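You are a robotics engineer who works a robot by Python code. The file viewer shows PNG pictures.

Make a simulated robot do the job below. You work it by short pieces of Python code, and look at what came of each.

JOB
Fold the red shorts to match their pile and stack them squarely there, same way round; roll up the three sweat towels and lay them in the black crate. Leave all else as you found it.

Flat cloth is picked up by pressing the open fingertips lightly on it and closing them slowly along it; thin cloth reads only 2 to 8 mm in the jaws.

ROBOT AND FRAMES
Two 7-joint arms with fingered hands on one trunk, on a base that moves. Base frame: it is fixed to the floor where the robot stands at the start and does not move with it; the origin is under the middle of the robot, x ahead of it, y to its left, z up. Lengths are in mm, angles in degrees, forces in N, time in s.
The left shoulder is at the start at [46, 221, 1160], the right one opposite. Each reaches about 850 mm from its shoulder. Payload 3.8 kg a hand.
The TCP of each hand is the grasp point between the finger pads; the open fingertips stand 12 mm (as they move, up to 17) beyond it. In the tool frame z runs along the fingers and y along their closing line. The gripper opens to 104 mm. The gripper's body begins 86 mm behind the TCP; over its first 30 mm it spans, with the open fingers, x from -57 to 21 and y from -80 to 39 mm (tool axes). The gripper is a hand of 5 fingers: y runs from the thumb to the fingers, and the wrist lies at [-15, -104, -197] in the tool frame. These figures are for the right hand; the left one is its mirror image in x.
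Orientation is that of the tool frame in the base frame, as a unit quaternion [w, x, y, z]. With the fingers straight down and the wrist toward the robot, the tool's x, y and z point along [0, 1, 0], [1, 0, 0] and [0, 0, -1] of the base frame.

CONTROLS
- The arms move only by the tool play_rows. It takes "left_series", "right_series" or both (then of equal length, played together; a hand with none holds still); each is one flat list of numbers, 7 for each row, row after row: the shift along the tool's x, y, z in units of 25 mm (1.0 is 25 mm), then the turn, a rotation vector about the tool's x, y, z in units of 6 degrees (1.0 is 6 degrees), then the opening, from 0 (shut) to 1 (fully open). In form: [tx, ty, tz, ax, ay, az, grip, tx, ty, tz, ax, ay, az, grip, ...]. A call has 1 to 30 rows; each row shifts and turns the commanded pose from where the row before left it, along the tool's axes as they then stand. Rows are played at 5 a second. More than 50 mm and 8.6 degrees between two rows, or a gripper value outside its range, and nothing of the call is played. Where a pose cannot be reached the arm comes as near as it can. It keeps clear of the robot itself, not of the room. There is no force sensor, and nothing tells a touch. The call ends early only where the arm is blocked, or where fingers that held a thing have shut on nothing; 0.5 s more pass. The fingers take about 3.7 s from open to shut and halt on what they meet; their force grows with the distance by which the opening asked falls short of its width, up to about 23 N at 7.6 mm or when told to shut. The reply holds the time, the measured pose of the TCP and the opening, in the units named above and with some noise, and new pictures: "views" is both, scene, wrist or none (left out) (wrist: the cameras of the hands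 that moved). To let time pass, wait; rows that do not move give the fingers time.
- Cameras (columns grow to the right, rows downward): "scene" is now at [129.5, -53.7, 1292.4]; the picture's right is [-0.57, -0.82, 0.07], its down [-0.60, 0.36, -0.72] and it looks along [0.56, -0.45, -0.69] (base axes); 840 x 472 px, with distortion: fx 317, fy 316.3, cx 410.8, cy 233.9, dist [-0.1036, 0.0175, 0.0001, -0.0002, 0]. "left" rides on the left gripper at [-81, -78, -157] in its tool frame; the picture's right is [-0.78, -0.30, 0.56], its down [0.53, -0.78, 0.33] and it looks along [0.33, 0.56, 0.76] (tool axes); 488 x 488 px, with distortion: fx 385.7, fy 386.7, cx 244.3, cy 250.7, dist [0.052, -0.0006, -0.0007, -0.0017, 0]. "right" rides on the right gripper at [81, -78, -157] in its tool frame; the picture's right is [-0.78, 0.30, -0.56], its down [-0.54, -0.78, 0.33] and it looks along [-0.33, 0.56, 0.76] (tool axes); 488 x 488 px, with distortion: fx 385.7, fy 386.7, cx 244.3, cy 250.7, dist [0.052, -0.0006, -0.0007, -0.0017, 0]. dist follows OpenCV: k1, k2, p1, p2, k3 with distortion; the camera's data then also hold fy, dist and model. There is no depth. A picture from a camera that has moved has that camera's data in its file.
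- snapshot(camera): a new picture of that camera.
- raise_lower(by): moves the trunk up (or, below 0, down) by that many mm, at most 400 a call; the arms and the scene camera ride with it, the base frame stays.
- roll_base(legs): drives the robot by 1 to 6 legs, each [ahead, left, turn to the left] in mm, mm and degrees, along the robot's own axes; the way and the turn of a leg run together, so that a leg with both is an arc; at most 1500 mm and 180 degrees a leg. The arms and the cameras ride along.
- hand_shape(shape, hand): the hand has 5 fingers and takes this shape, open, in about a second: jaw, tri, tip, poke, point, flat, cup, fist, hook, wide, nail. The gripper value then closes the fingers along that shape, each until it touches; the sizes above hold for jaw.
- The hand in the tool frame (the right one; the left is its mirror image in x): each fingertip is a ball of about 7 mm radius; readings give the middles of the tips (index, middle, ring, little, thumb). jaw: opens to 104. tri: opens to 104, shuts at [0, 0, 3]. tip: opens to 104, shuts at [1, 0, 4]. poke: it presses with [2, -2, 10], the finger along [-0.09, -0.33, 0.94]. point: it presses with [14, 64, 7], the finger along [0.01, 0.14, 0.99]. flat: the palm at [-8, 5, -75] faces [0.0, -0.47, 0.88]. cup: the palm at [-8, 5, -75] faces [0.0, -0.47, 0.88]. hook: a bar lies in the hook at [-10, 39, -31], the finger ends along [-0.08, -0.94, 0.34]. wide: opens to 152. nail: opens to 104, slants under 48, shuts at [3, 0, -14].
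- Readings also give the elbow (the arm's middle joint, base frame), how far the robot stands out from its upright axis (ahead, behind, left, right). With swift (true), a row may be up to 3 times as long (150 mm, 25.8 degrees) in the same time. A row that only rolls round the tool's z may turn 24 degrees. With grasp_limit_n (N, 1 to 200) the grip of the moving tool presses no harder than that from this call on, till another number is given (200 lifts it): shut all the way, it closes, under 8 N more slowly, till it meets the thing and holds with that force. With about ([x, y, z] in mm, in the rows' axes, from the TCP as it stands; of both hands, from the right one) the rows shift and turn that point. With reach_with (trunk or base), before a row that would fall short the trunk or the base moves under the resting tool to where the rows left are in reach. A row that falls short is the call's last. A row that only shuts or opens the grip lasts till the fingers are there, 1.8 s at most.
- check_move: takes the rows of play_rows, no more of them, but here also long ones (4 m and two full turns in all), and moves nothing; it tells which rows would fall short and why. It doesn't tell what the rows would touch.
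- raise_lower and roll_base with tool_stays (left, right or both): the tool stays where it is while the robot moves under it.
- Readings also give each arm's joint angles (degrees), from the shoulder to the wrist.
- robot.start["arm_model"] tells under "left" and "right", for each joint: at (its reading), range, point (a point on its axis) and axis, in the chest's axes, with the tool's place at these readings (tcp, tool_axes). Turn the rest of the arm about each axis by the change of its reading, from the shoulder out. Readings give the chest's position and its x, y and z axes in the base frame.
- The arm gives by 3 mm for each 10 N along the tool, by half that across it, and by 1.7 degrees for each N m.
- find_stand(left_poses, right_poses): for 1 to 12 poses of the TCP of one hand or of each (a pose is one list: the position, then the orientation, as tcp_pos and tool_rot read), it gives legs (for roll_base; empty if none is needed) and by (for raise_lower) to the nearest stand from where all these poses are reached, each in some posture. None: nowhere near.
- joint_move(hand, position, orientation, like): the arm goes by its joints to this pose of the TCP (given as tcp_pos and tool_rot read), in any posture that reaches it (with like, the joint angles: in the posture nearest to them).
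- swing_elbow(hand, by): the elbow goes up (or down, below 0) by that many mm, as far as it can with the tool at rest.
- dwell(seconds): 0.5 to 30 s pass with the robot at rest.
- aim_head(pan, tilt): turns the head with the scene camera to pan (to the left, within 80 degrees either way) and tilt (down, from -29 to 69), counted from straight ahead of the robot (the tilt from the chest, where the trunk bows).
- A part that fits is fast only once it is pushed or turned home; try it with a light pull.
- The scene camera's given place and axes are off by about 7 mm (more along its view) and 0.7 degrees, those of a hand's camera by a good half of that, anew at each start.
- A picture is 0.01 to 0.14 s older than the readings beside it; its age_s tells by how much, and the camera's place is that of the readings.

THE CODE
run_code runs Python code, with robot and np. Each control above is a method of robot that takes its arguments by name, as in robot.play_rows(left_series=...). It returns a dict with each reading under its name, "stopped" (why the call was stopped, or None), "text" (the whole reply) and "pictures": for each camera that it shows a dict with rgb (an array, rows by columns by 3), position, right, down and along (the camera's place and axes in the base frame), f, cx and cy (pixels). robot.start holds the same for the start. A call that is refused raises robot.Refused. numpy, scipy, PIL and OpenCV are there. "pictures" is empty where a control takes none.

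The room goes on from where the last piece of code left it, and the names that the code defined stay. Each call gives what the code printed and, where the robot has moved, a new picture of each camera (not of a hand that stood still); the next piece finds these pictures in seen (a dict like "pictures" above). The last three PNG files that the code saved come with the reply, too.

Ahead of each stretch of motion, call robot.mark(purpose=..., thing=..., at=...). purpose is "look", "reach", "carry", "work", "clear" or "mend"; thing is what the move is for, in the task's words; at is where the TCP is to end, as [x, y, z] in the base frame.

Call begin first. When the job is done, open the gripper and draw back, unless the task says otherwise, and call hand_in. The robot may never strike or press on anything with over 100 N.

Request:
begin()

```text
The code runs in /workdir/runs/start0.
time_s: 0.0
left_tcp_pos: [426.0, -66.2, 1044.1]
left_tool_rot: [0.003, 0.707, 0.708, 0.002]
left_finger_gap: 103.7
left_shape: jaw
left_fingertips: [[-6.3, 58.2, 3.2], [11.2, 59.4, 3.6], [28.0, 60.6, 0.2], [43.0, 57.4, -19.4], [-0.2, -58.6, 2.2]]
left_joint angles: [111.3, 17.0, -88.0, 112.7, -112.6, 93.9, -85.3]
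left_elbow: [324.9, 278.1, 1231.0]
right_tcp_pos: [371.7, -402.5, 1018.0]
right_tool_rot: [0.003, 0.705, 0.709, 0.003]
right_finger_gap: 103.7
right_shape: jaw
right_fingertips: [[6.4, 57.7, 3.0], [-10.8, 59.1, 3.9], [-28.2, 59.4, 0.1], [-42.5, 56.7, -19.4], [0.0, -58.6, 0.9]]
right_joint angles: [45.2, 131.6, -44.0, 133.8, 103.2, -33.7, 18.8]
right_elbow: [-47.0, -453.1, 1314.0]
trunk travel left (down, up): [-237.0, 219.0]
robot x, y, heading: [0.6, 1.5, 0.1]
stands out: [500.0, 380.0, 350.0, 520.0]
chest position: [6.8, -0.2, 1165.2]
chest axes: [[0.9919, 0.0, -0.1267], [0.0, 1.0, 0.0001], [0.1267, -0.0001, 0.9919]]
head pan, tilt: [-35.3, 38.2]
at 0 s; pictures: scene, right, left
```

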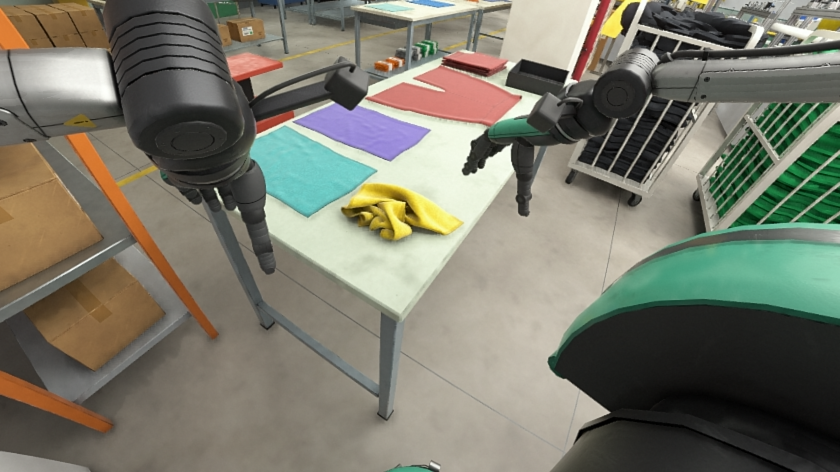

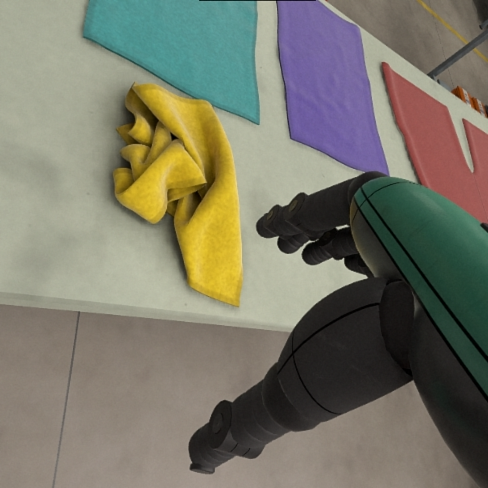

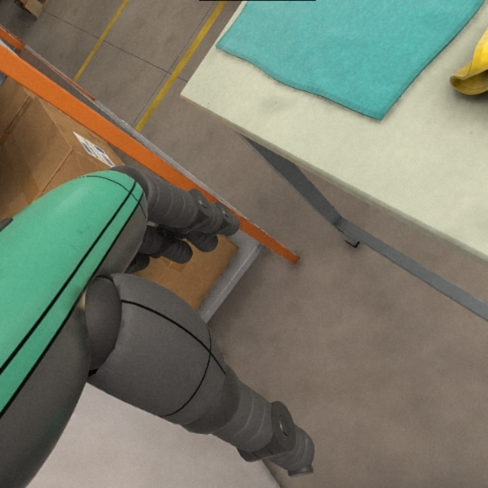

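```python
import json
s=robot.start
for k,v in s.items():
    if k not in('pictures','text'): print(k,':',v)
for c,p in s['pictures'].items():
    print(c,{k:(v if k!='rgb' else v.shape) for k,v in p.items()})
from PIL import Image
im=Image.fromarray(s['pictures']['scene']['rgb']).crop((200,20,620,330)).resize((1680,1240),Image.LANCZOS); im.save('a.png')
```

```text
stopped : None
time_s : 0.0
left_tcp_pos : [426.0, -66.2, 1044.1]
left_tool_rot : [0.003, 0.707, 0.708, 0.002]
left_finger_gap : 103.7
left_shape : jaw
left_fingertips : [[-6.3, 58.2, 3.2], [11.2, 59.4, 3.6], [28.0, 60.6, 0.2], [43.0, 57.4, -19.4], [-0.2, -58.6, 2.2]]
left_joint angles : [111.3, 17.0, -88.0, 112.7, -112.6, 93.9, -85.3]
left_elbow : [324.9, 278.1, 1231.0]
right_tcp_pos : [371.7, -402.5, 1018.0]
right_tool_rot : [0.003, 0.705, 0.709, 0.003]
right_finger_gap : 103.7
right_shape : jaw
right_fingertips : [[6.4, 57.7, 3.0], [-10.8, 59.1, 3.9], [-28.2, 59.4, 0.1], [-42.5, 56.7, -19.4], [0.0, -58.6, 0.9]]
right_joint angles : [45.2, 131.6, -44.0, 133.8, 103.2, -33.7, 18.8]
right_elbow : [-47.0, -453.1, 1314.0]
trunk travel left (down, up) : [-237.0, 219.0]
robot x, y, heading : [0.6, 1.5, 0.1]
stands out : [500.0, 380.0, 350.0, 520.0]
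chest position : [6.8, -0.2, 1165.2]
chest axes : [[0.9919, 0.0, -0.1267], [0.0, 1.0, 0.0001], [0.1267, -0.0001, 0.9919]]
head pan, tilt : [-35.3, 38.2]
arm_model : {'left': {'at': [111.32, 16.98, -88.04, 112.65, -112.57, 93.89, -85.31], 'range': [[-66.0, 170.0], [-23.0, 147.0], [-147.0, 147.0], [2.0, 144.0], [-164.0, 164.0], [-115.0, 115.0], [-172.0, 172.0]], 'point': [[39.8, 152.2, 0.2], [39.8, 221.2, 0.2], [117.8, 246.8, 30.7], [307.6, 278.2, 105.9], [324.0, 170.9, 116.3], [300.8, -50.9, 114.8], [339.5, -50.9, 75.7]], 'axis': [[0.0, -1.0, 0.0001], [-0.3638, 0.0001, 0.9315], [-0.8909, -0.292, -0.3479], [0.3729, -0.0328, -0.9273], [0.1037, 0.9946, 0.0065], [0.7083, -0.0785, 0.7015], [-0.7036, 0.0006, 0.7106]], 'slides': [False, False, False, False, False, False, False], 'tcp': [430.9, -66.1, -66.6], 'tool_axes': [[-0.0019, 1.0, -0.0027], [0.9909, 0.0022, 0.1343], [0.1343, -0.0024, -0.9909]]}, 'right': {'at': [45.2, 131.62, -44.04, 133.8, 103.19, -33.75, 18.76], 'range': [[-66.0, 170.0], [-23.0, 147.0], [-147.0, 147.0], [2.0, 144.0], [-164.0, 164.0], [-115.0, 115.0], [-172.0, 172.0]], 'point': [[39.8, -152.0, 0.3], [39.8, -221.0, 0.3], [-1.5, -286.5, 41.3], [-72.0, -452.9, 141.2], [36.4, -459.0, 131.0], [250.0, -417.9, 82.0], [288.8, -417.7, 42.9]], 'axis': [[0.0, -1.0, 0.0001], [-0.7045, -0.0001, -0.7097], [-0.4714, -0.7475, 0.468], [0.1085, 0.4775, 0.8719], [0.958, 0.1841, -0.22], [0.2338, -0.9454, 0.227], [0.7042, 0.0037, -0.71]], 'slides': [False, False, False, False, False, False, False], 'tcp': [380.1, -402.3, -99.4], 'tool_axes': [[-0.0059, 1.0, -0.0006], [0.9908, 0.0059, 0.1351], [0.1351, 0.0002, -0.9908]]}}
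scene {'position': array([ 129.5,  -53.7, 1292.4]), 'right': array([-0.5736, -0.8158,  0.0732]), 'down': array([-0.6001,  0.3578, -0.7155]), 'along': array([ 0.5575, -0.4543, -0.6948]), 'f': 317.0, 'cx': 410.8, 'cy': 233.9, 'fy': 316.3, 'dist': array([-1.036e-01,  1.750e-02,  1.000e-04, -2.000e-04,  0.000e+00]), 'model': 'radial', 'age_s': 0.018, 'rgb': (472, 840, 3)}
right {'position': array([ 291.7, -322.2, 1175.3]), 'right': array([ 0.2959, -0.7748,  0.5587]), 'down': array([-0.7708, -0.5391, -0.3393]), 'along': array([ 0.5641, -0.3303, -0.7568]), 'f': 385.7, 'cx': 244.3, 'cy': 250.7, 'fy': 386.7, 'dist': array([ 0.052 , -0.0006, -0.0007, -0.0017,  0.    ]), 'model': 'radial', 'age_s': 0.035, 'rgb': (488, 488, 3)}
left {'position': array([ 347.5, -147.9, 1201. ]), 'right': array([-0.2899, -0.7779, -0.5576]), 'down': array([-0.7756,  0.5322, -0.3393]), 'along': array([ 0.5607,  0.3341, -0.7577]), 'f': 385.7, 'cx': 244.3, 'cy': 250.7, 'fy': 386.7, 'dist': array([ 0.052 , -0.0006, -0.0007, -0.0017,  0.    ]), 'model': 'radial', 'age_s': 0.042, 'rgb': (488, 488, 3)}
at 0 s; pictures: a.png
```

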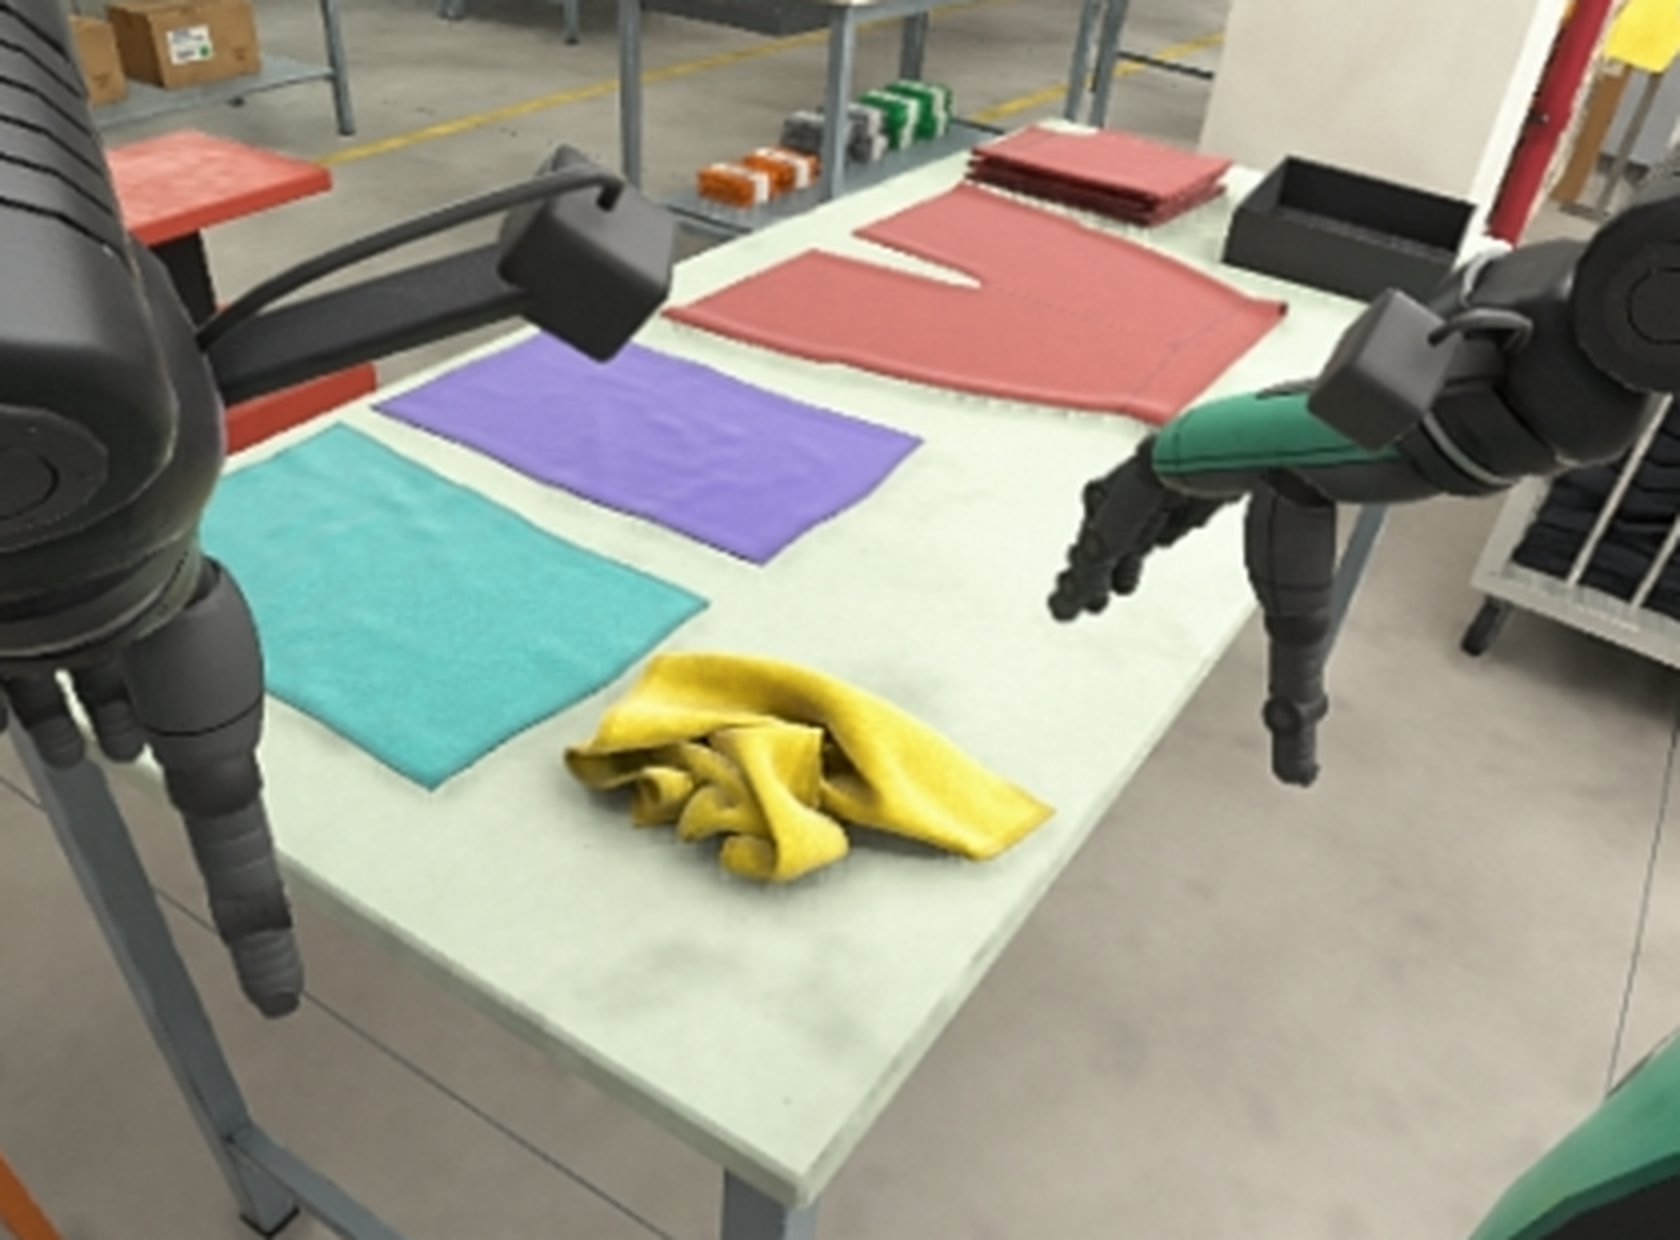

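```python
import cv2, numpy as np
from scipy.spatial.transform import Rotation as R
from PIL import Image, ImageDraw
np.set_printoptions(precision=1,suppress=True,linewidth=160)
def Kof(p): return np.array([[p['f'],0,p['cx']],[0,p.get('fy',p['f']),p['cy']],[0,0,1.]])
def Rof(p):
    M=np.array([p['right'],p['down'],p['along']],float)
    u,_,vt=np.linalg.svd(M); return u@vt
def ray(p,uv):
    uv=np.array(uv,float).reshape(-1,1,2)
    n=cv2.undistortPointsIter(uv,Kof(p),np.array(p['dist'],float),None,None,(cv2.TERM_CRITERIA_COUNT|cv2.TERM_CRITERIA_EPS,100,1e-9)).reshape(-1,2)
    d=np.c_[n,np.ones(len(n))]@Rof(p)
    return d/np.linalg.norm(d,axis=1,keepdims=True)
def onz(p,uv,z):
    d=ray(p,uv); o=np.array(p['position'],float)
    r=o+d*((z-o[2])/d[:,2:3])
    return r[0] if np.ndim(uv)==1 else r
def proj(p,X):
    X=np.array(X,float); one=X.ndim==1; X=X.reshape(-1,3)
    c=(X-np.array(p['position']))@Rof(p).T
    x=c[:,0]/c[:,2]; y=c[:,1]/c[:,2]; k1,k2,p1,p2,k3=p['dist']; r2=x*x+y*y
    g=1+k1*r2+k2*r2**2+k3*r2**3
    xd=x*g+2*p1*x*y+p2*(r2+2*x*x); yd=y*g+p1*(r2+2*y*y)+2*p2*x*y
    uv=np.c_[xd*p['f']+p['cx'],yd*p.get('fy',p['f'])+p['cy']]
    uv[c[:,2]<=1]=-1e4
    return uv[0] if one else uv
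def tri(*obs):
    A=np.zeros((3,3));b=np.zeros(3);L=[]
    for p,uv in obs:
        d=ray(p,uv)[0];o=np.array(p['position'],float);M=np.eye(3)-np.outer(d,d);A+=M;b+=M@o;L.append((M,o))
    X=np.linalg.solve(A,b)
    return X,[round(float(np.linalg.norm(M@(X-o))),1) for M,o in L]
def ortho(p,z,xr,yr,res=1.0,fn=None,grid=100):
    # picture up = +x, picture left = +y
    xs=np.arange(xr[1],xr[0],-res); ys=np.arange(yr[1],yr[0],-res)
    Y,X=np.meshgrid(ys,xs)
    uv=proj(p,np.c_[X.ravel(),Y.ravel(),np.full(X.size,z)]).astype(np.float32)
    im=cv2.remap(p['rgb'],uv[:,0].reshape(X.shape),uv[:,1].reshape(X.shape),cv2.INTER_CUBIC)
    im=np.ascontiguousarray(im)
    if grid:
        ov=im.copy()
        for x in np.arange(np.ceil(xr[0]/grid)*grid,xr[1],grid):
            r=int(round((xr[1]-x)/res)); cv2.line(ov,(0,r),(im.shape[1],r),(0,0,255),1); cv2.putText(im,str(int(x)),(2,r-2),0,0.45,(0,0,255),1); cv2.putText(ov,str(int(x)),(2,r-2),0,0.45,(0,0,255),1)
        for y in np.arange(np.ceil(yr[0]/grid)*grid,yr[1],grid):
            c=int(round((yr[1]-y)/res)); cv2.line(ov,(c,0),(c,im.shape[0]),(0,0,255),1); cv2.putText(im,str(int(y)),(c+2,12),0,0.45,(0,0,255),1); cv2.putText(ov,str(int(y)),(c+2,12),0,0.45,(0,0,255),1)
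        im=cv2.addWeighted(im,0.7,ov,0.3,0)
    if fn: Image.fromarray(im).save(fn)
    return im
def crop(p,box,k=4,fn='a.png'):
    im=Image.fromarray(p['rgb']).crop(box); im=im.resize((im.width*k,im.height*k),Image.LANCZOS); im.save(fn)
S=s['pictures']['scene'];PR=s['pictures']['right'];PL=s['pictures']['left']
print(tri((S,(377,170.5)),(PR,(259,124))))
print(tri((S,(308,217.3)),(PR,(84,36)),(PL,(381,119))))
print(tri((S,(463,222.5)),(PR,(239,306))))
print(tri((S,(390.5,161)),(PR,(291,137))))
print(tri((S,(430,130)),(PR,(388,175))))
print(onz(S,(385,420),0),onz(S,(267,328),0))
```

```text
(array([ 759.3, -426.7,  819.3]), [1.8, 1.8])
(array([ 677.3, -199.8,  815.6]), [2.6, 1.7, 2.3])
(array([ 498.1, -507.5,  796.9]), [2.9, 2.9])
(array([ 772.7, -477.7,  828. ]), [2.8, 2.8])
(array([ 827.7, -656. ,  857.4]), [2.3, 2.3])
[ 401.4 -243.3    0. ] [1003.9   -3.1    0. ]
at 0 s; pictures: none, as the robot has not moved
```

```python
ortho(S,812,(200,1500),(-2300,100),2,'a.png')
for uv in [(401,316),(469,221),(530,120)]: print(onz(S,uv,812))
```

```text
[ 356.9 -236.   812. ]
[ 480.5 -510.   812. ]
[  797.5 -1134.6   812. ]
at 0 s; pictures: a.png
```

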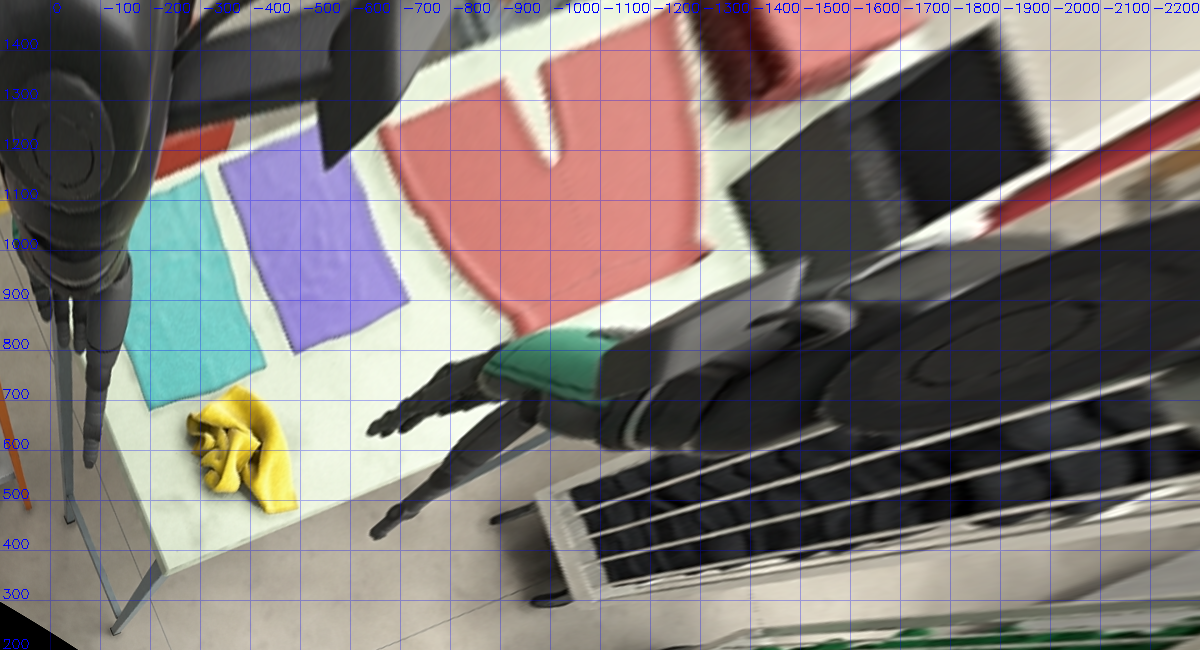

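```python
for n,uv in dict(w1=(568,183),w2=(634,206),g1=(697,200),g2=(712,235),shelf=(215,338),shelf2=(108,430),leg1=(385,420),leg2=(267,328)).items(): print(n,onz(S,uv,0))
ortho(S,0,(-1000,2500),(-3200,1000),4,'a.png',grid=500)
crop(S,(480,0,840,260),4,'b.png')
```

```text
w1 [ 1002.6 -2284.4     0. ]
w2 [  550.5 -2518.9     0. ]
g1 [  276.6 -3178.5     0. ]
g2 [   34.1 -2776.7     0. ]
shelf [1072.5  207.9    0. ]
shelf2 [894.5 641.2   0. ]
leg1 [ 401.4 -243.3    0. ]
leg2 [1003.9   -3.1    0. ]
at 0 s; pictures: a.png, b.png
```

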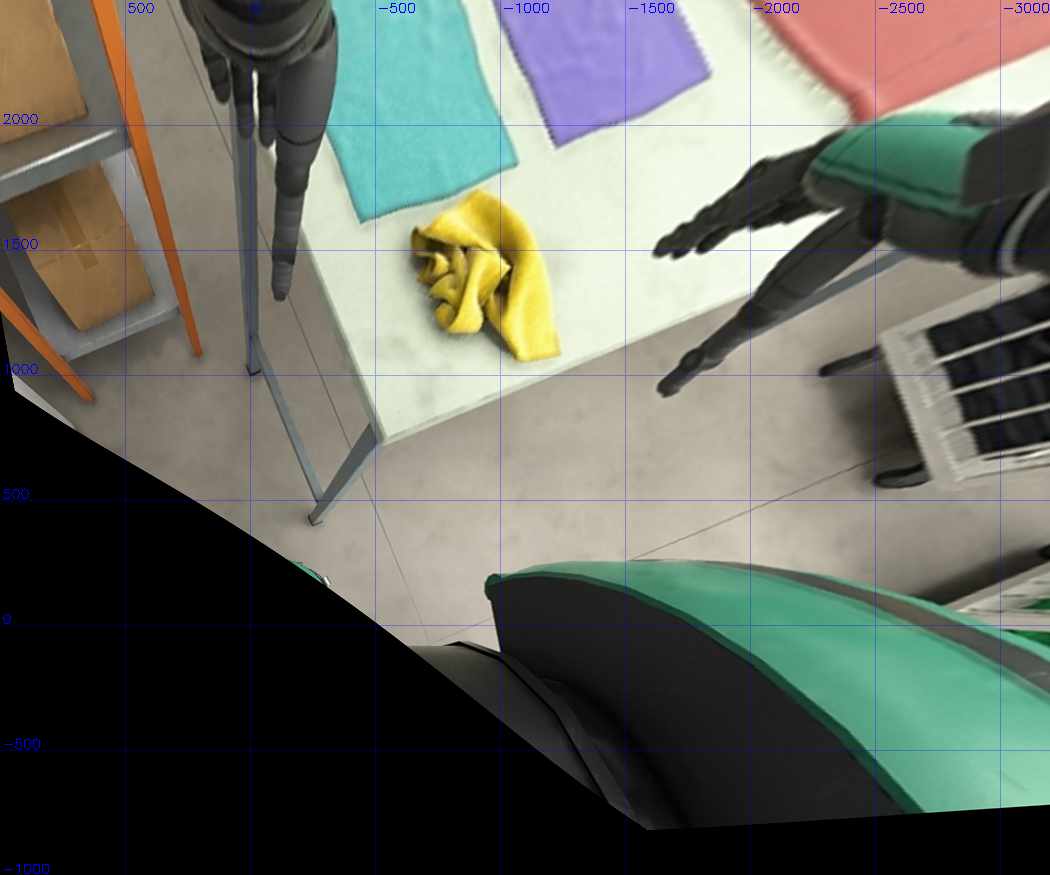

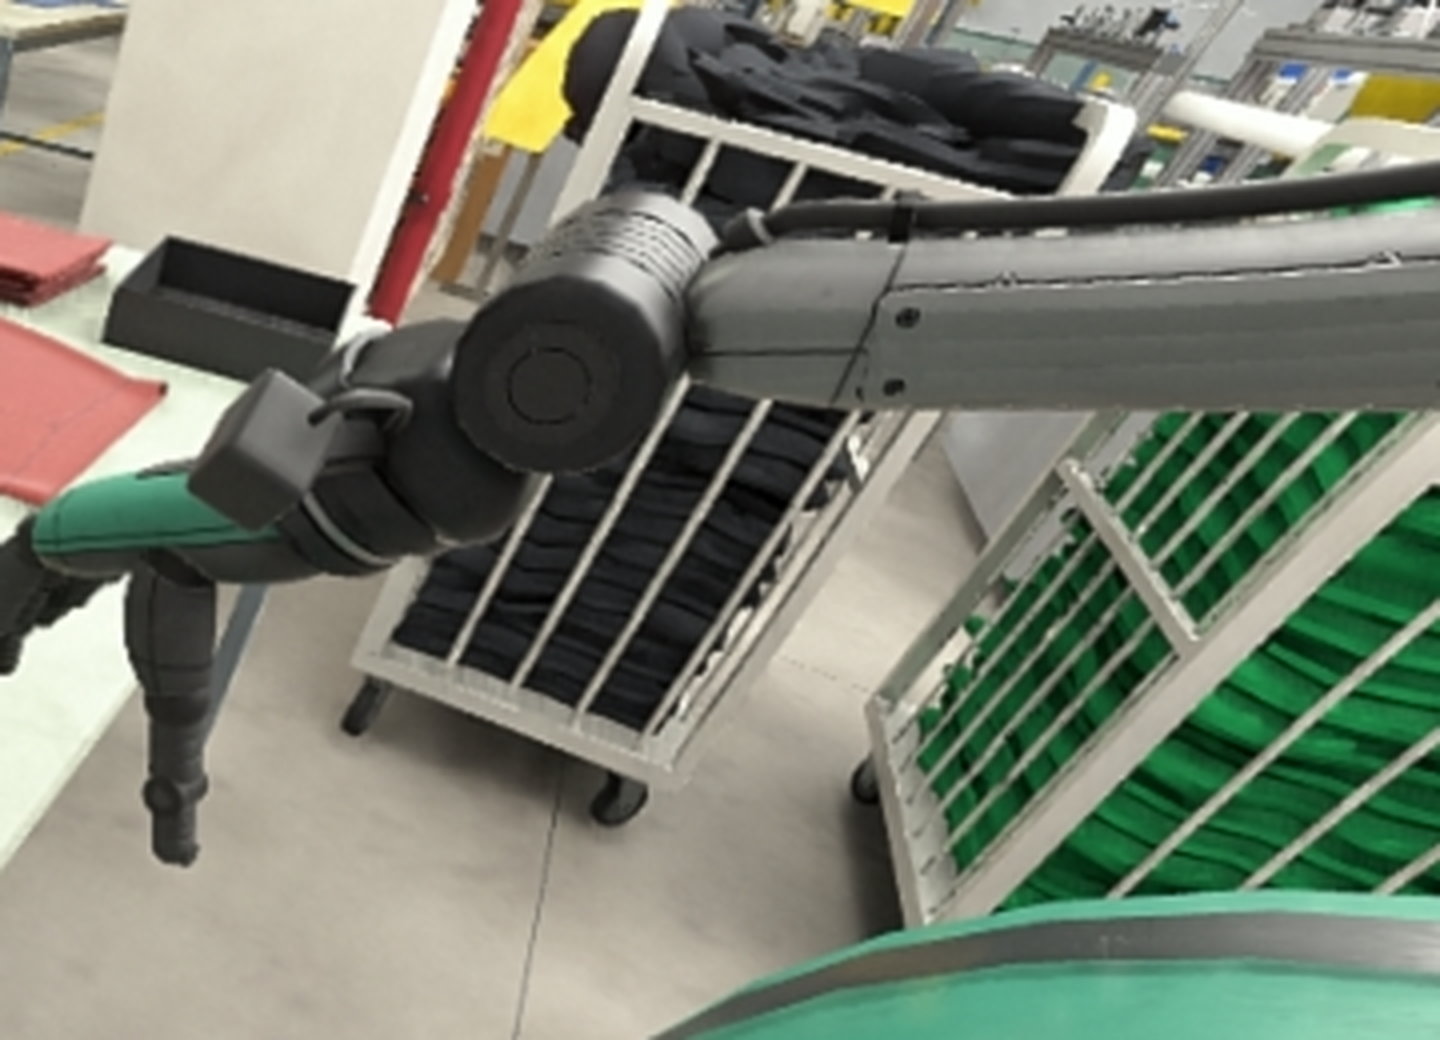

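```python
robot.mark(purpose="look",thing="floor on the way to the red shorts",at=s['right_tcp_pos'])
r=robot.aim_head(pan=-78,tilt=35)
print(r['text'])
S1=r['pictures']['scene']
ortho(S1,0,(-1500,2000),(-3200,600),4,'a.png',grid=500)
```

```text
time_s: 1.5
left_tcp_pos: [426.0, -66.3, 1044.1]
left_tool_rot: [0.003, 0.707, 0.708, 0.002]
left_finger_gap: 103.7
left_shape: jaw
left_fingertips: [[-6.3, 58.2, 3.2], [11.2, 59.4, 3.6], [28.0, 60.6, 0.2], [43.0, 57.4, -19.4], [-0.2, -58.6, 2.2]]
left_joint angles: [111.3, 17.0, -88.0, 112.7, -112.6, 93.9, -85.3]
left_elbow: [324.9, 278.1, 1231.0]
right_tcp_pos: [371.7, -402.5, 1018.0]
right_tool_rot: [0.003, 0.705, 0.709, 0.003]
right_finger_gap: 103.7
right_shape: jaw
right_fingertips: [[6.4, 57.7, 3.0], [-10.8, 59.1, 3.9], [-28.2, 59.4, 0.1], [-42.5, 56.7, -19.4], [0.0, -58.6, 0.9]]
right_joint angles: [45.2, 131.6, -44.0, 133.8, 103.2, -33.7, 18.8]
right_elbow: [-47.0, -453.1, 1314.0]
trunk travel left (down, up): [-237.0, 219.0]
robot x, y, heading: [0.6, 1.5, 0.1]
stands out: [500.0, 380.0, 350.0, 520.0]
chest position: [6.8, -0.2, 1165.2]
chest axes: [[0.9919, 0.0, -0.1266], [0.0, 1.0, 0.0001], [0.1266, -0.0001, 0.9919]]
head pan, tilt: [-78.0, 35.0]
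at 2 s; pictures: scene, a.png
```

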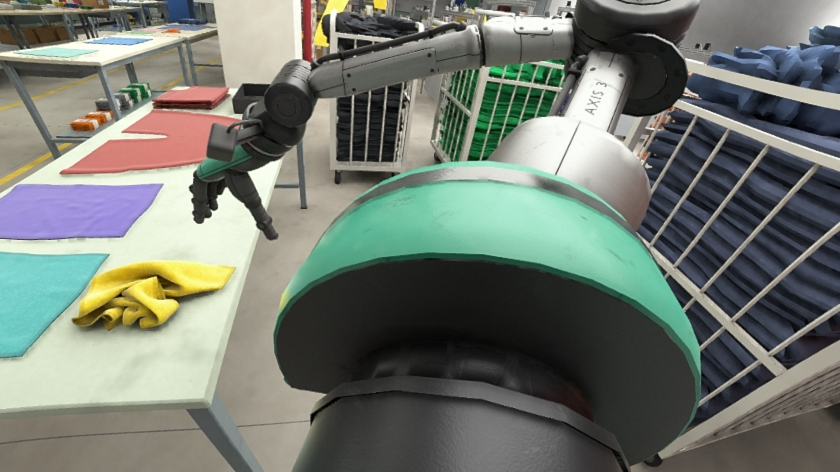

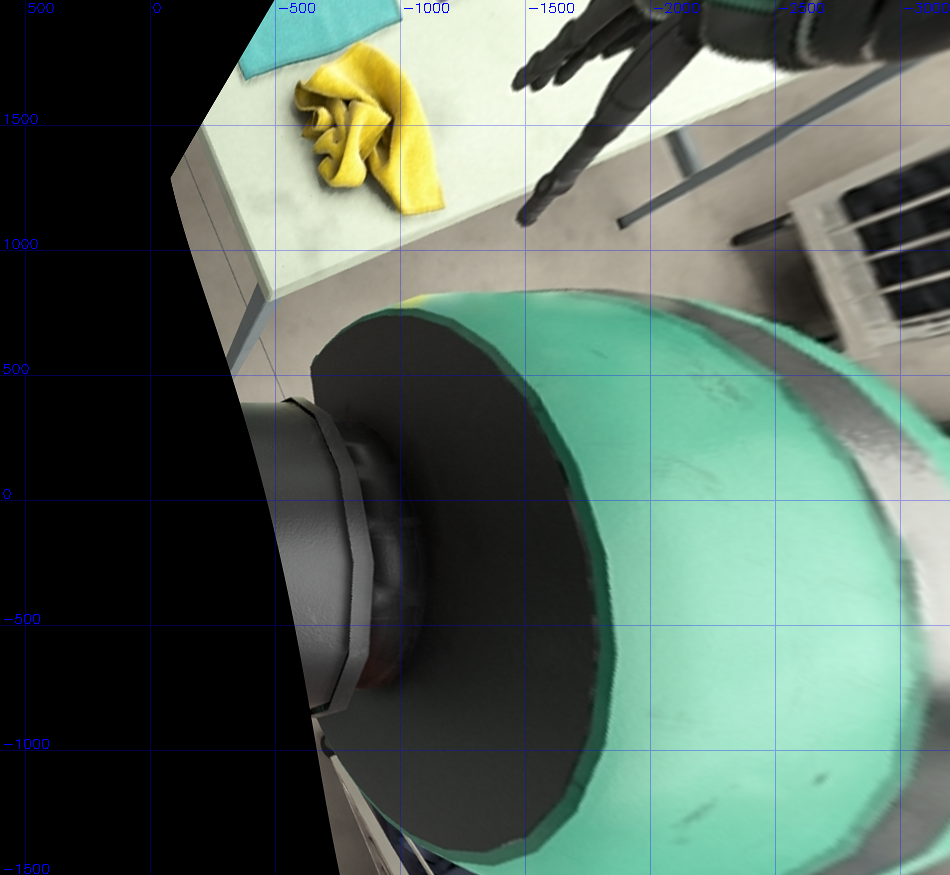

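```python
def leg_to(dx,dy,dth):
    # displacement in the robot's present axes -> twist leg
    t=np.radians(dth)
    if abs(t)<1e-4: return [float(dx),float(dy),float(dth)]
    V=np.array([[np.sin(t),-(1-np.cos(t))],[1-np.cos(t),np.sin(t)]])/t
    a=np.linalg.solve(V,[dx,dy]); return [float(a[0]),float(a[1]),float(dth)]
print(onz(S1,(208,400),812),onz(S1,(238,270),812),onz(S1,(303,208),0))
l1=leg_to(-101,-261,23.0)
robot.mark(purpose="reach",thing="red shorts",at=[950,-1500,1018])
r=robot.roll_base(legs=[l1,[30,-1270,0]])
print(r['text'])
r=robot.aim_head(pan=-8,tilt=38)
S2=r['pictures']['scene']
```

```text
[ 354.2 -241.6  812. ] [ 477.5 -495.9  812. ] [ 1107.8 -1876.3     0. ]
time_s: 11.2
left_tcp_pos: [842.0, -1302.1, 1044.2]
left_tool_rot: [0.003, 0.548, 0.836, 0.002]
left_finger_gap: 103.7
left_shape: jaw
left_fingertips: [[-6.3, 58.2, 3.2], [11.2, 59.4, 3.6], [28.0, 60.6, 0.2], [43.0, 57.4, -19.4], [-0.2, -58.6, 2.2]]
left_joint angles: [111.3, 17.0, -88.0, 112.7, -112.5, 93.9, -85.3]
left_elbow: [613.0, -1025.8, 1230.9]
right_tcp_pos: [925.4, -1632.3, 1018.1]
right_tool_rot: [0.002, 0.547, 0.837, 0.004]
right_finger_gap: 103.7
right_shape: jaw
right_fingertips: [[6.4, 57.7, 3.0], [-10.8, 59.1, 3.9], [-28.2, 59.4, 0.1], [-42.5, 56.7, -19.4], [0.0, -58.6, 0.9]]
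right_joint angles: [45.2, 131.6, -44.1, 133.8, 103.2, -33.8, 18.7]
right_elbow: [561.9, -1844.0, 1314.1]
trunk travel left (down, up): [-237.0, 219.0]
robot x, y, heading: [426.2, -1409.7, 23.3]
stands out: [500.0, 370.0, 330.0, 520.0]
chest position: [431.3, -1407.9, 1165.2]
chest axes: [[0.9106, 0.3935, -0.1265], [-0.3966, 0.918, 0.0004], [0.1162, 0.0498, 0.992]]
head pan, tilt: [-78.0, 35.0]
at 13 s; pictures: scene, right, left
```

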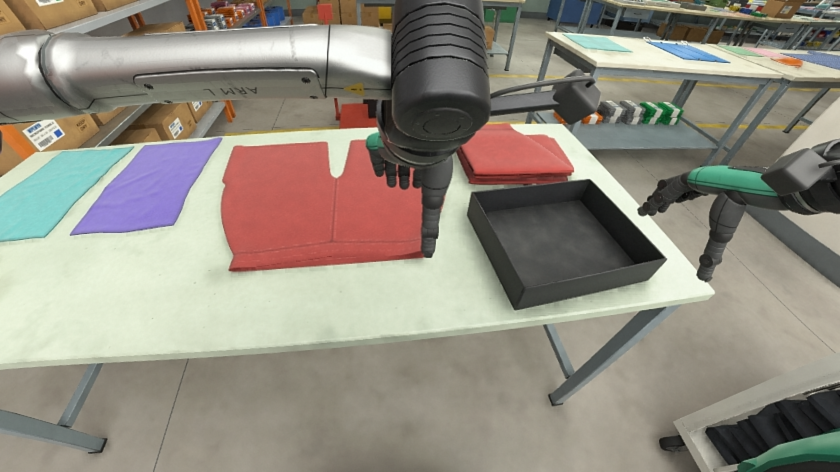

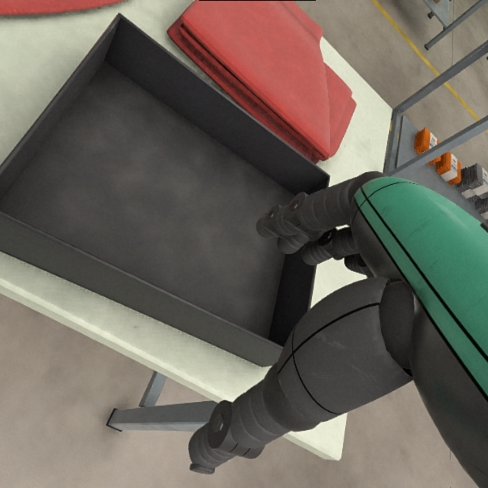

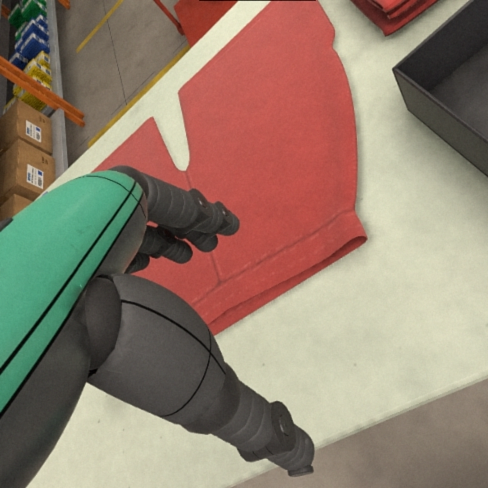

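```python
S2=seen['scene'];R2=seen['right'];L2=seen['left']
crop(S2,(440,100,740,330),5,'a.png')
crop(R2,(140,0,400,200),5,'b.png')
crop(S2,(0,120,460,290),3,'c.png')
print(S2['position'],S2['along']*100)
```

```text
[  563.9 -1364.1  1290.7] [ 68.3  17.4 -71. ]
at 13 s; pictures: a.png, b.png, c.png
```

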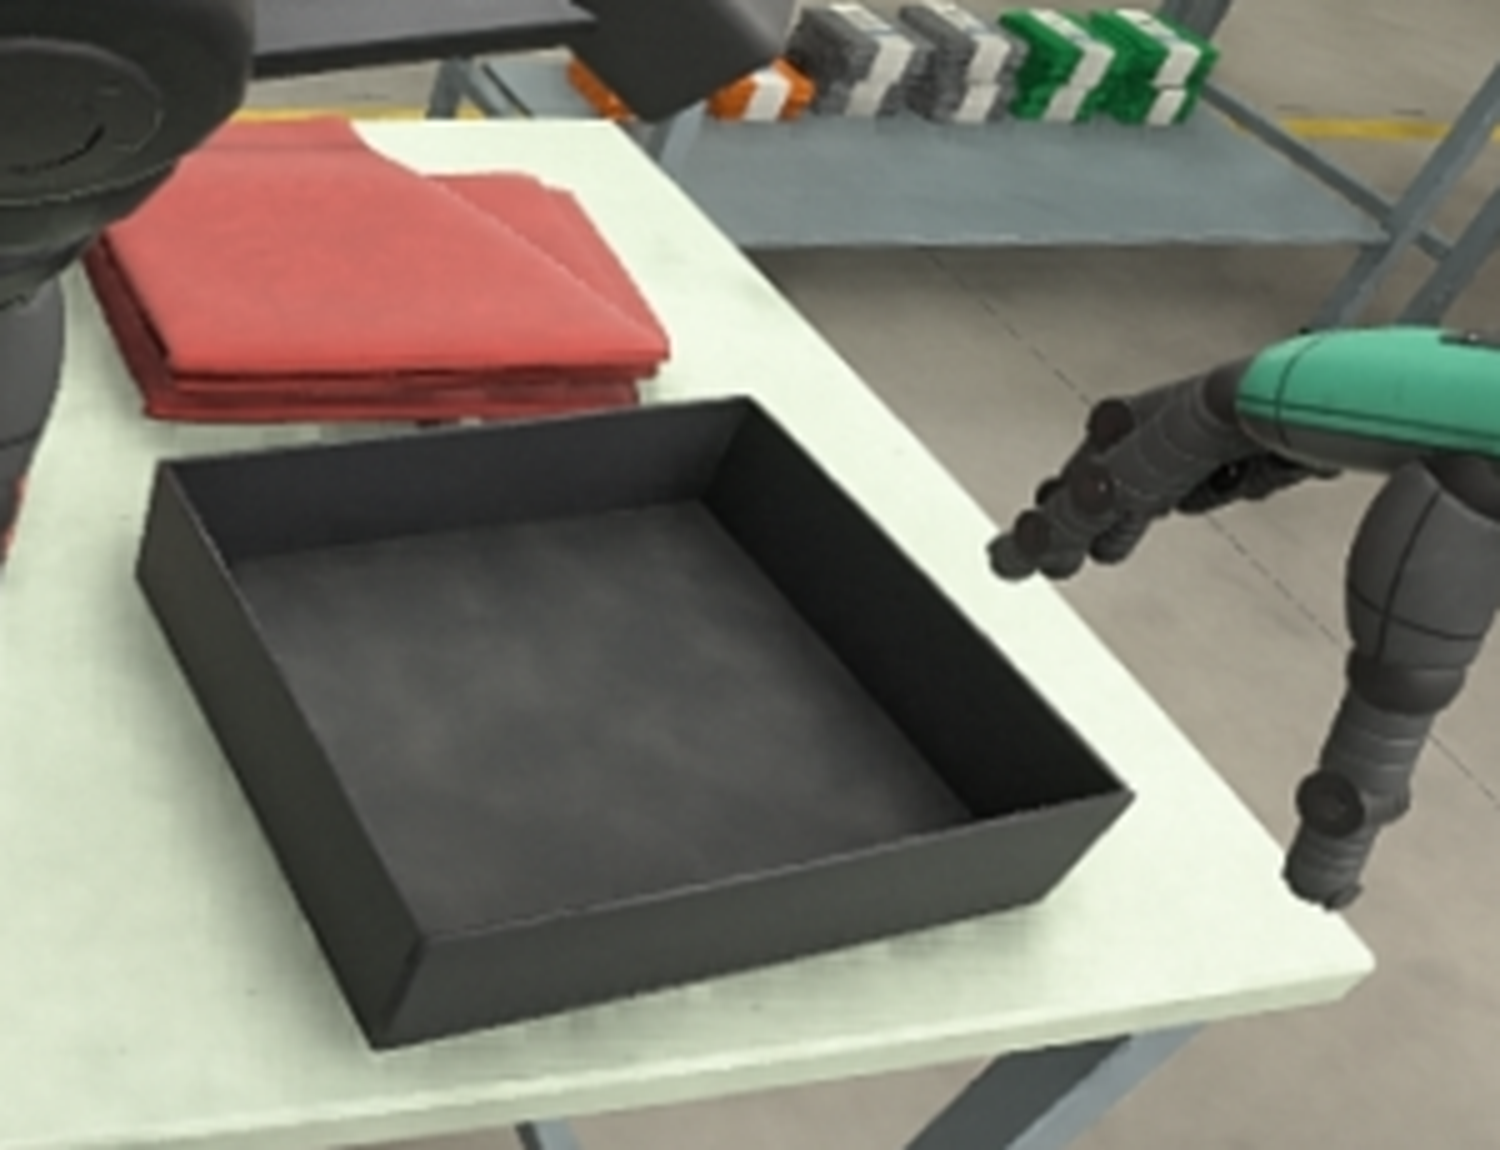

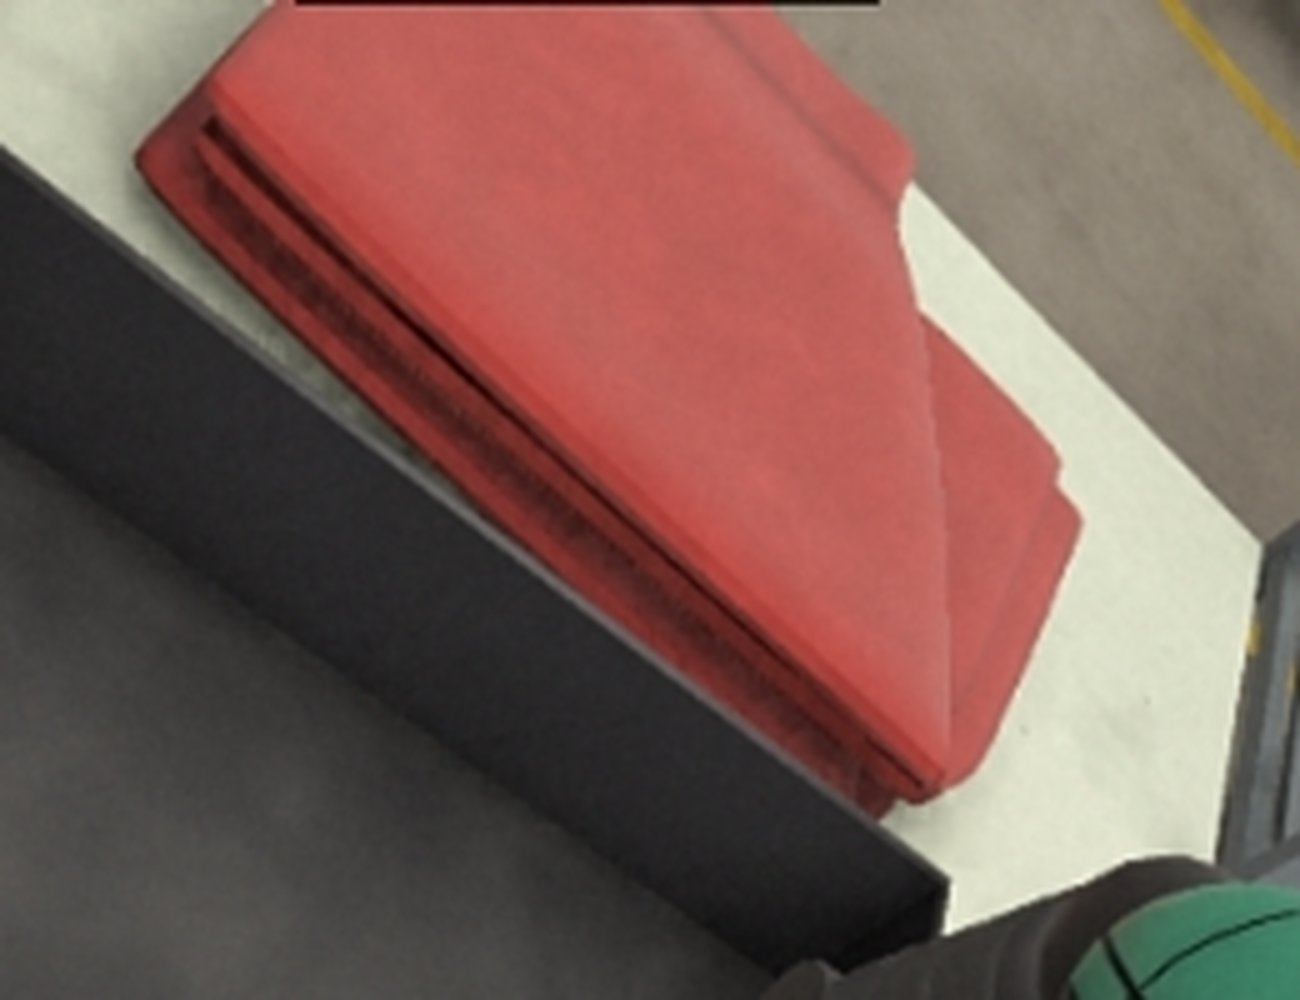

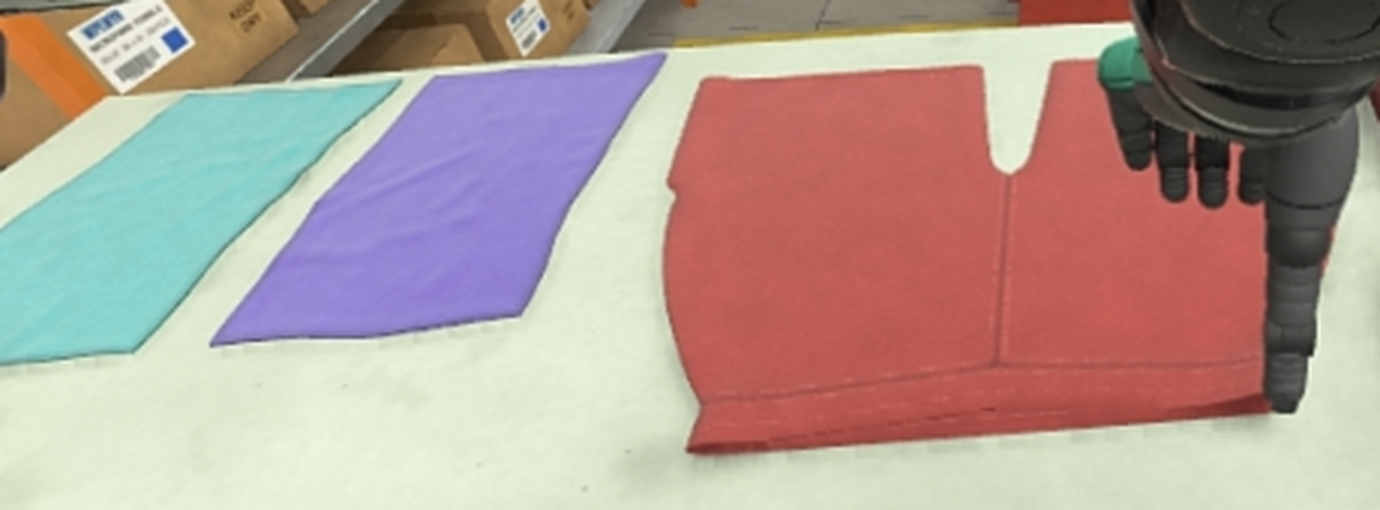

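```python
print(tri((S,(390.5,161)),(S2,(70.5,235.3))))
print(tri((S,(430.3,130)),(S2,(173.5,225))))
print(tri((S,(377,170.7)),(S2,(44.5,237.3))))
print(tri((S,(366.3,98.7)),(S2,(234,146))))
print('crotch',tri((S,(445,91.3)),(S2,(336.5,178)),(L2,(184,170))))
print('table NR',tri((S2,(714.8,292.5)),(R2,(341,458))))
print('table FR',tri((S2,(563,124.4)),(R2,(392.4,108.6))))
print('crate FL',tri((S2,(472,192.6)),(R2,(121,13)),(L2,(393,68))))
print('crate FR',tri((S2,(590,179.4)),(R2,(329.5,176))))
print('pile NL top',tri((S2,(474,172)),(R2,(183,17))))
print('pile NR top',tri((S2,(573.6,170.6)),(R2,(329,154))))
print('pile waist R top',tri((S2,(509.6,123.5)),(R2,(322.5,31))))
print('pile hem R top',tri((S2,(553.5,138.5)),(R2,(356.3,104))))
print('pile NL bottom',tri((S2,(469,183)),(R2,(167,32)),(L2,(387,35))))
```

```text
(array([ 795.9, -492.3,  810.9]), [2.7, 2.7])
(array([ 899.4, -719. ,  810.7]), [1.1, 1.1])
(array([ 770.9, -432.5,  811.2]), [2.9, 2.9])
(array([1218.8, -648.6,  821.5]), [3.4, 3.4])
crotch (array([ 1167.4, -1008.1,   812.9]), [0.7, 0.7, 1.4])
table NR (array([ 1107.8, -1947.1,   740.9]), [4.1, 4.1])
table FR (array([ 1631. , -1600.7,   844.4]), [4.2, 4.2])
crate FL (array([ 1127.9, -1354.9,   877.9]), [6.0, 4.0, 2.9])
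crate FR (array([ 1256.6, -1619.1,   883.7]), [5.9, 5.9])
pile NL top (array([ 1242.1, -1348.3,   852.8]), [3.4, 3.4])
pile NR top (array([ 1324.1, -1596.2,   859.9]), [5.8, 5.8])
pile waist R top (array([ 1517.6, -1422.8,   866.7]), [2.7, 2.7])
pile hem R top (array([ 1488.7, -1556.2,   857.3]), [4.4, 4.4])
pile NL bottom (array([ 1238.3, -1342.5,   822.4]), [5.2, 2.6, 4.0])
at 13 s; pictures: none, as the robot has not moved
```

```python
ZT=809
for uv in [(0,365),(200,353),(400,338),(600,310.5),(714,292.5),(563,124),(400,126),(225,136),(36,152.5)]: print(uv,onz(S2,uv,ZT))
TH=np.radians(23.3); O=np.array([354.,-238.,0])
RT=np.array([[np.cos(TH),-np.sin(TH),0],[np.sin(TH),np.cos(TH),0],[0,0,1]])
def T2B(X): return np.array(X,float)@RT.T+O
def B2T(X): return (np.array(X,float)-O)@RT
def camT(p):
    q=dict(p); q['position']=B2T(p['position'])
    for k in('right','down','along'): q[k]=np.array(p[k])@RT
    return q
for uv in [(0,365),(200,353),(400,338),(600,310.5),(714,292.5),(563,124),(400,126),(225,136),(36,152.5)]: print(uv,onz(camT(S2),uv,ZT))
ortho(camT(S2),ZT+3,(-50,900),(-1900,-400),1,'a.png')
ortho(camT(L2),ZT+3,(-50,900),(-1900,-600),1,'b.png')
ortho(camT(R2),858,(200,900),(-1900,-1200),0.7,'c.png')
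```

```text
(0, 365) [ 540.7 -674.4  809. ]
(200, 353) [ 670.7 -991.7  809. ]
(400, 338) [  791.7 -1292.3   809. ]
(600, 310.5) [  934.8 -1626.8   809. ]
(714, 292.5) [ 1038.6 -1876.7   809. ]
(563, 124) [ 1707.4 -1617.2   809. ]
(400, 126) [ 1501.4 -1079.1   809. ]
(225, 136) [1289.7 -550.5  809. ]
(36, 152.5) [1045.8   61.9  809. ]
(0, 365) [  -1.1 -474.7  809. ]
(200, 353) [  -7.3 -817.5  809. ]
(400, 338) [  -15.  -1141.5   809. ]
(600, 310.5) [  -15.9 -1505.3   809. ]
(714, 292.5) [  -19.4 -1775.8   809. ]
(563, 124) [  697.5 -1802.1   809. ]
(400, 126) [  721.1 -1226.4   809. ]
(225, 136) [ 735.8 -657.2  809. ]
(36, 152.5) [754.    1.8 809. ]
at 13 s; pictures: a.png, b.png, c.png
```

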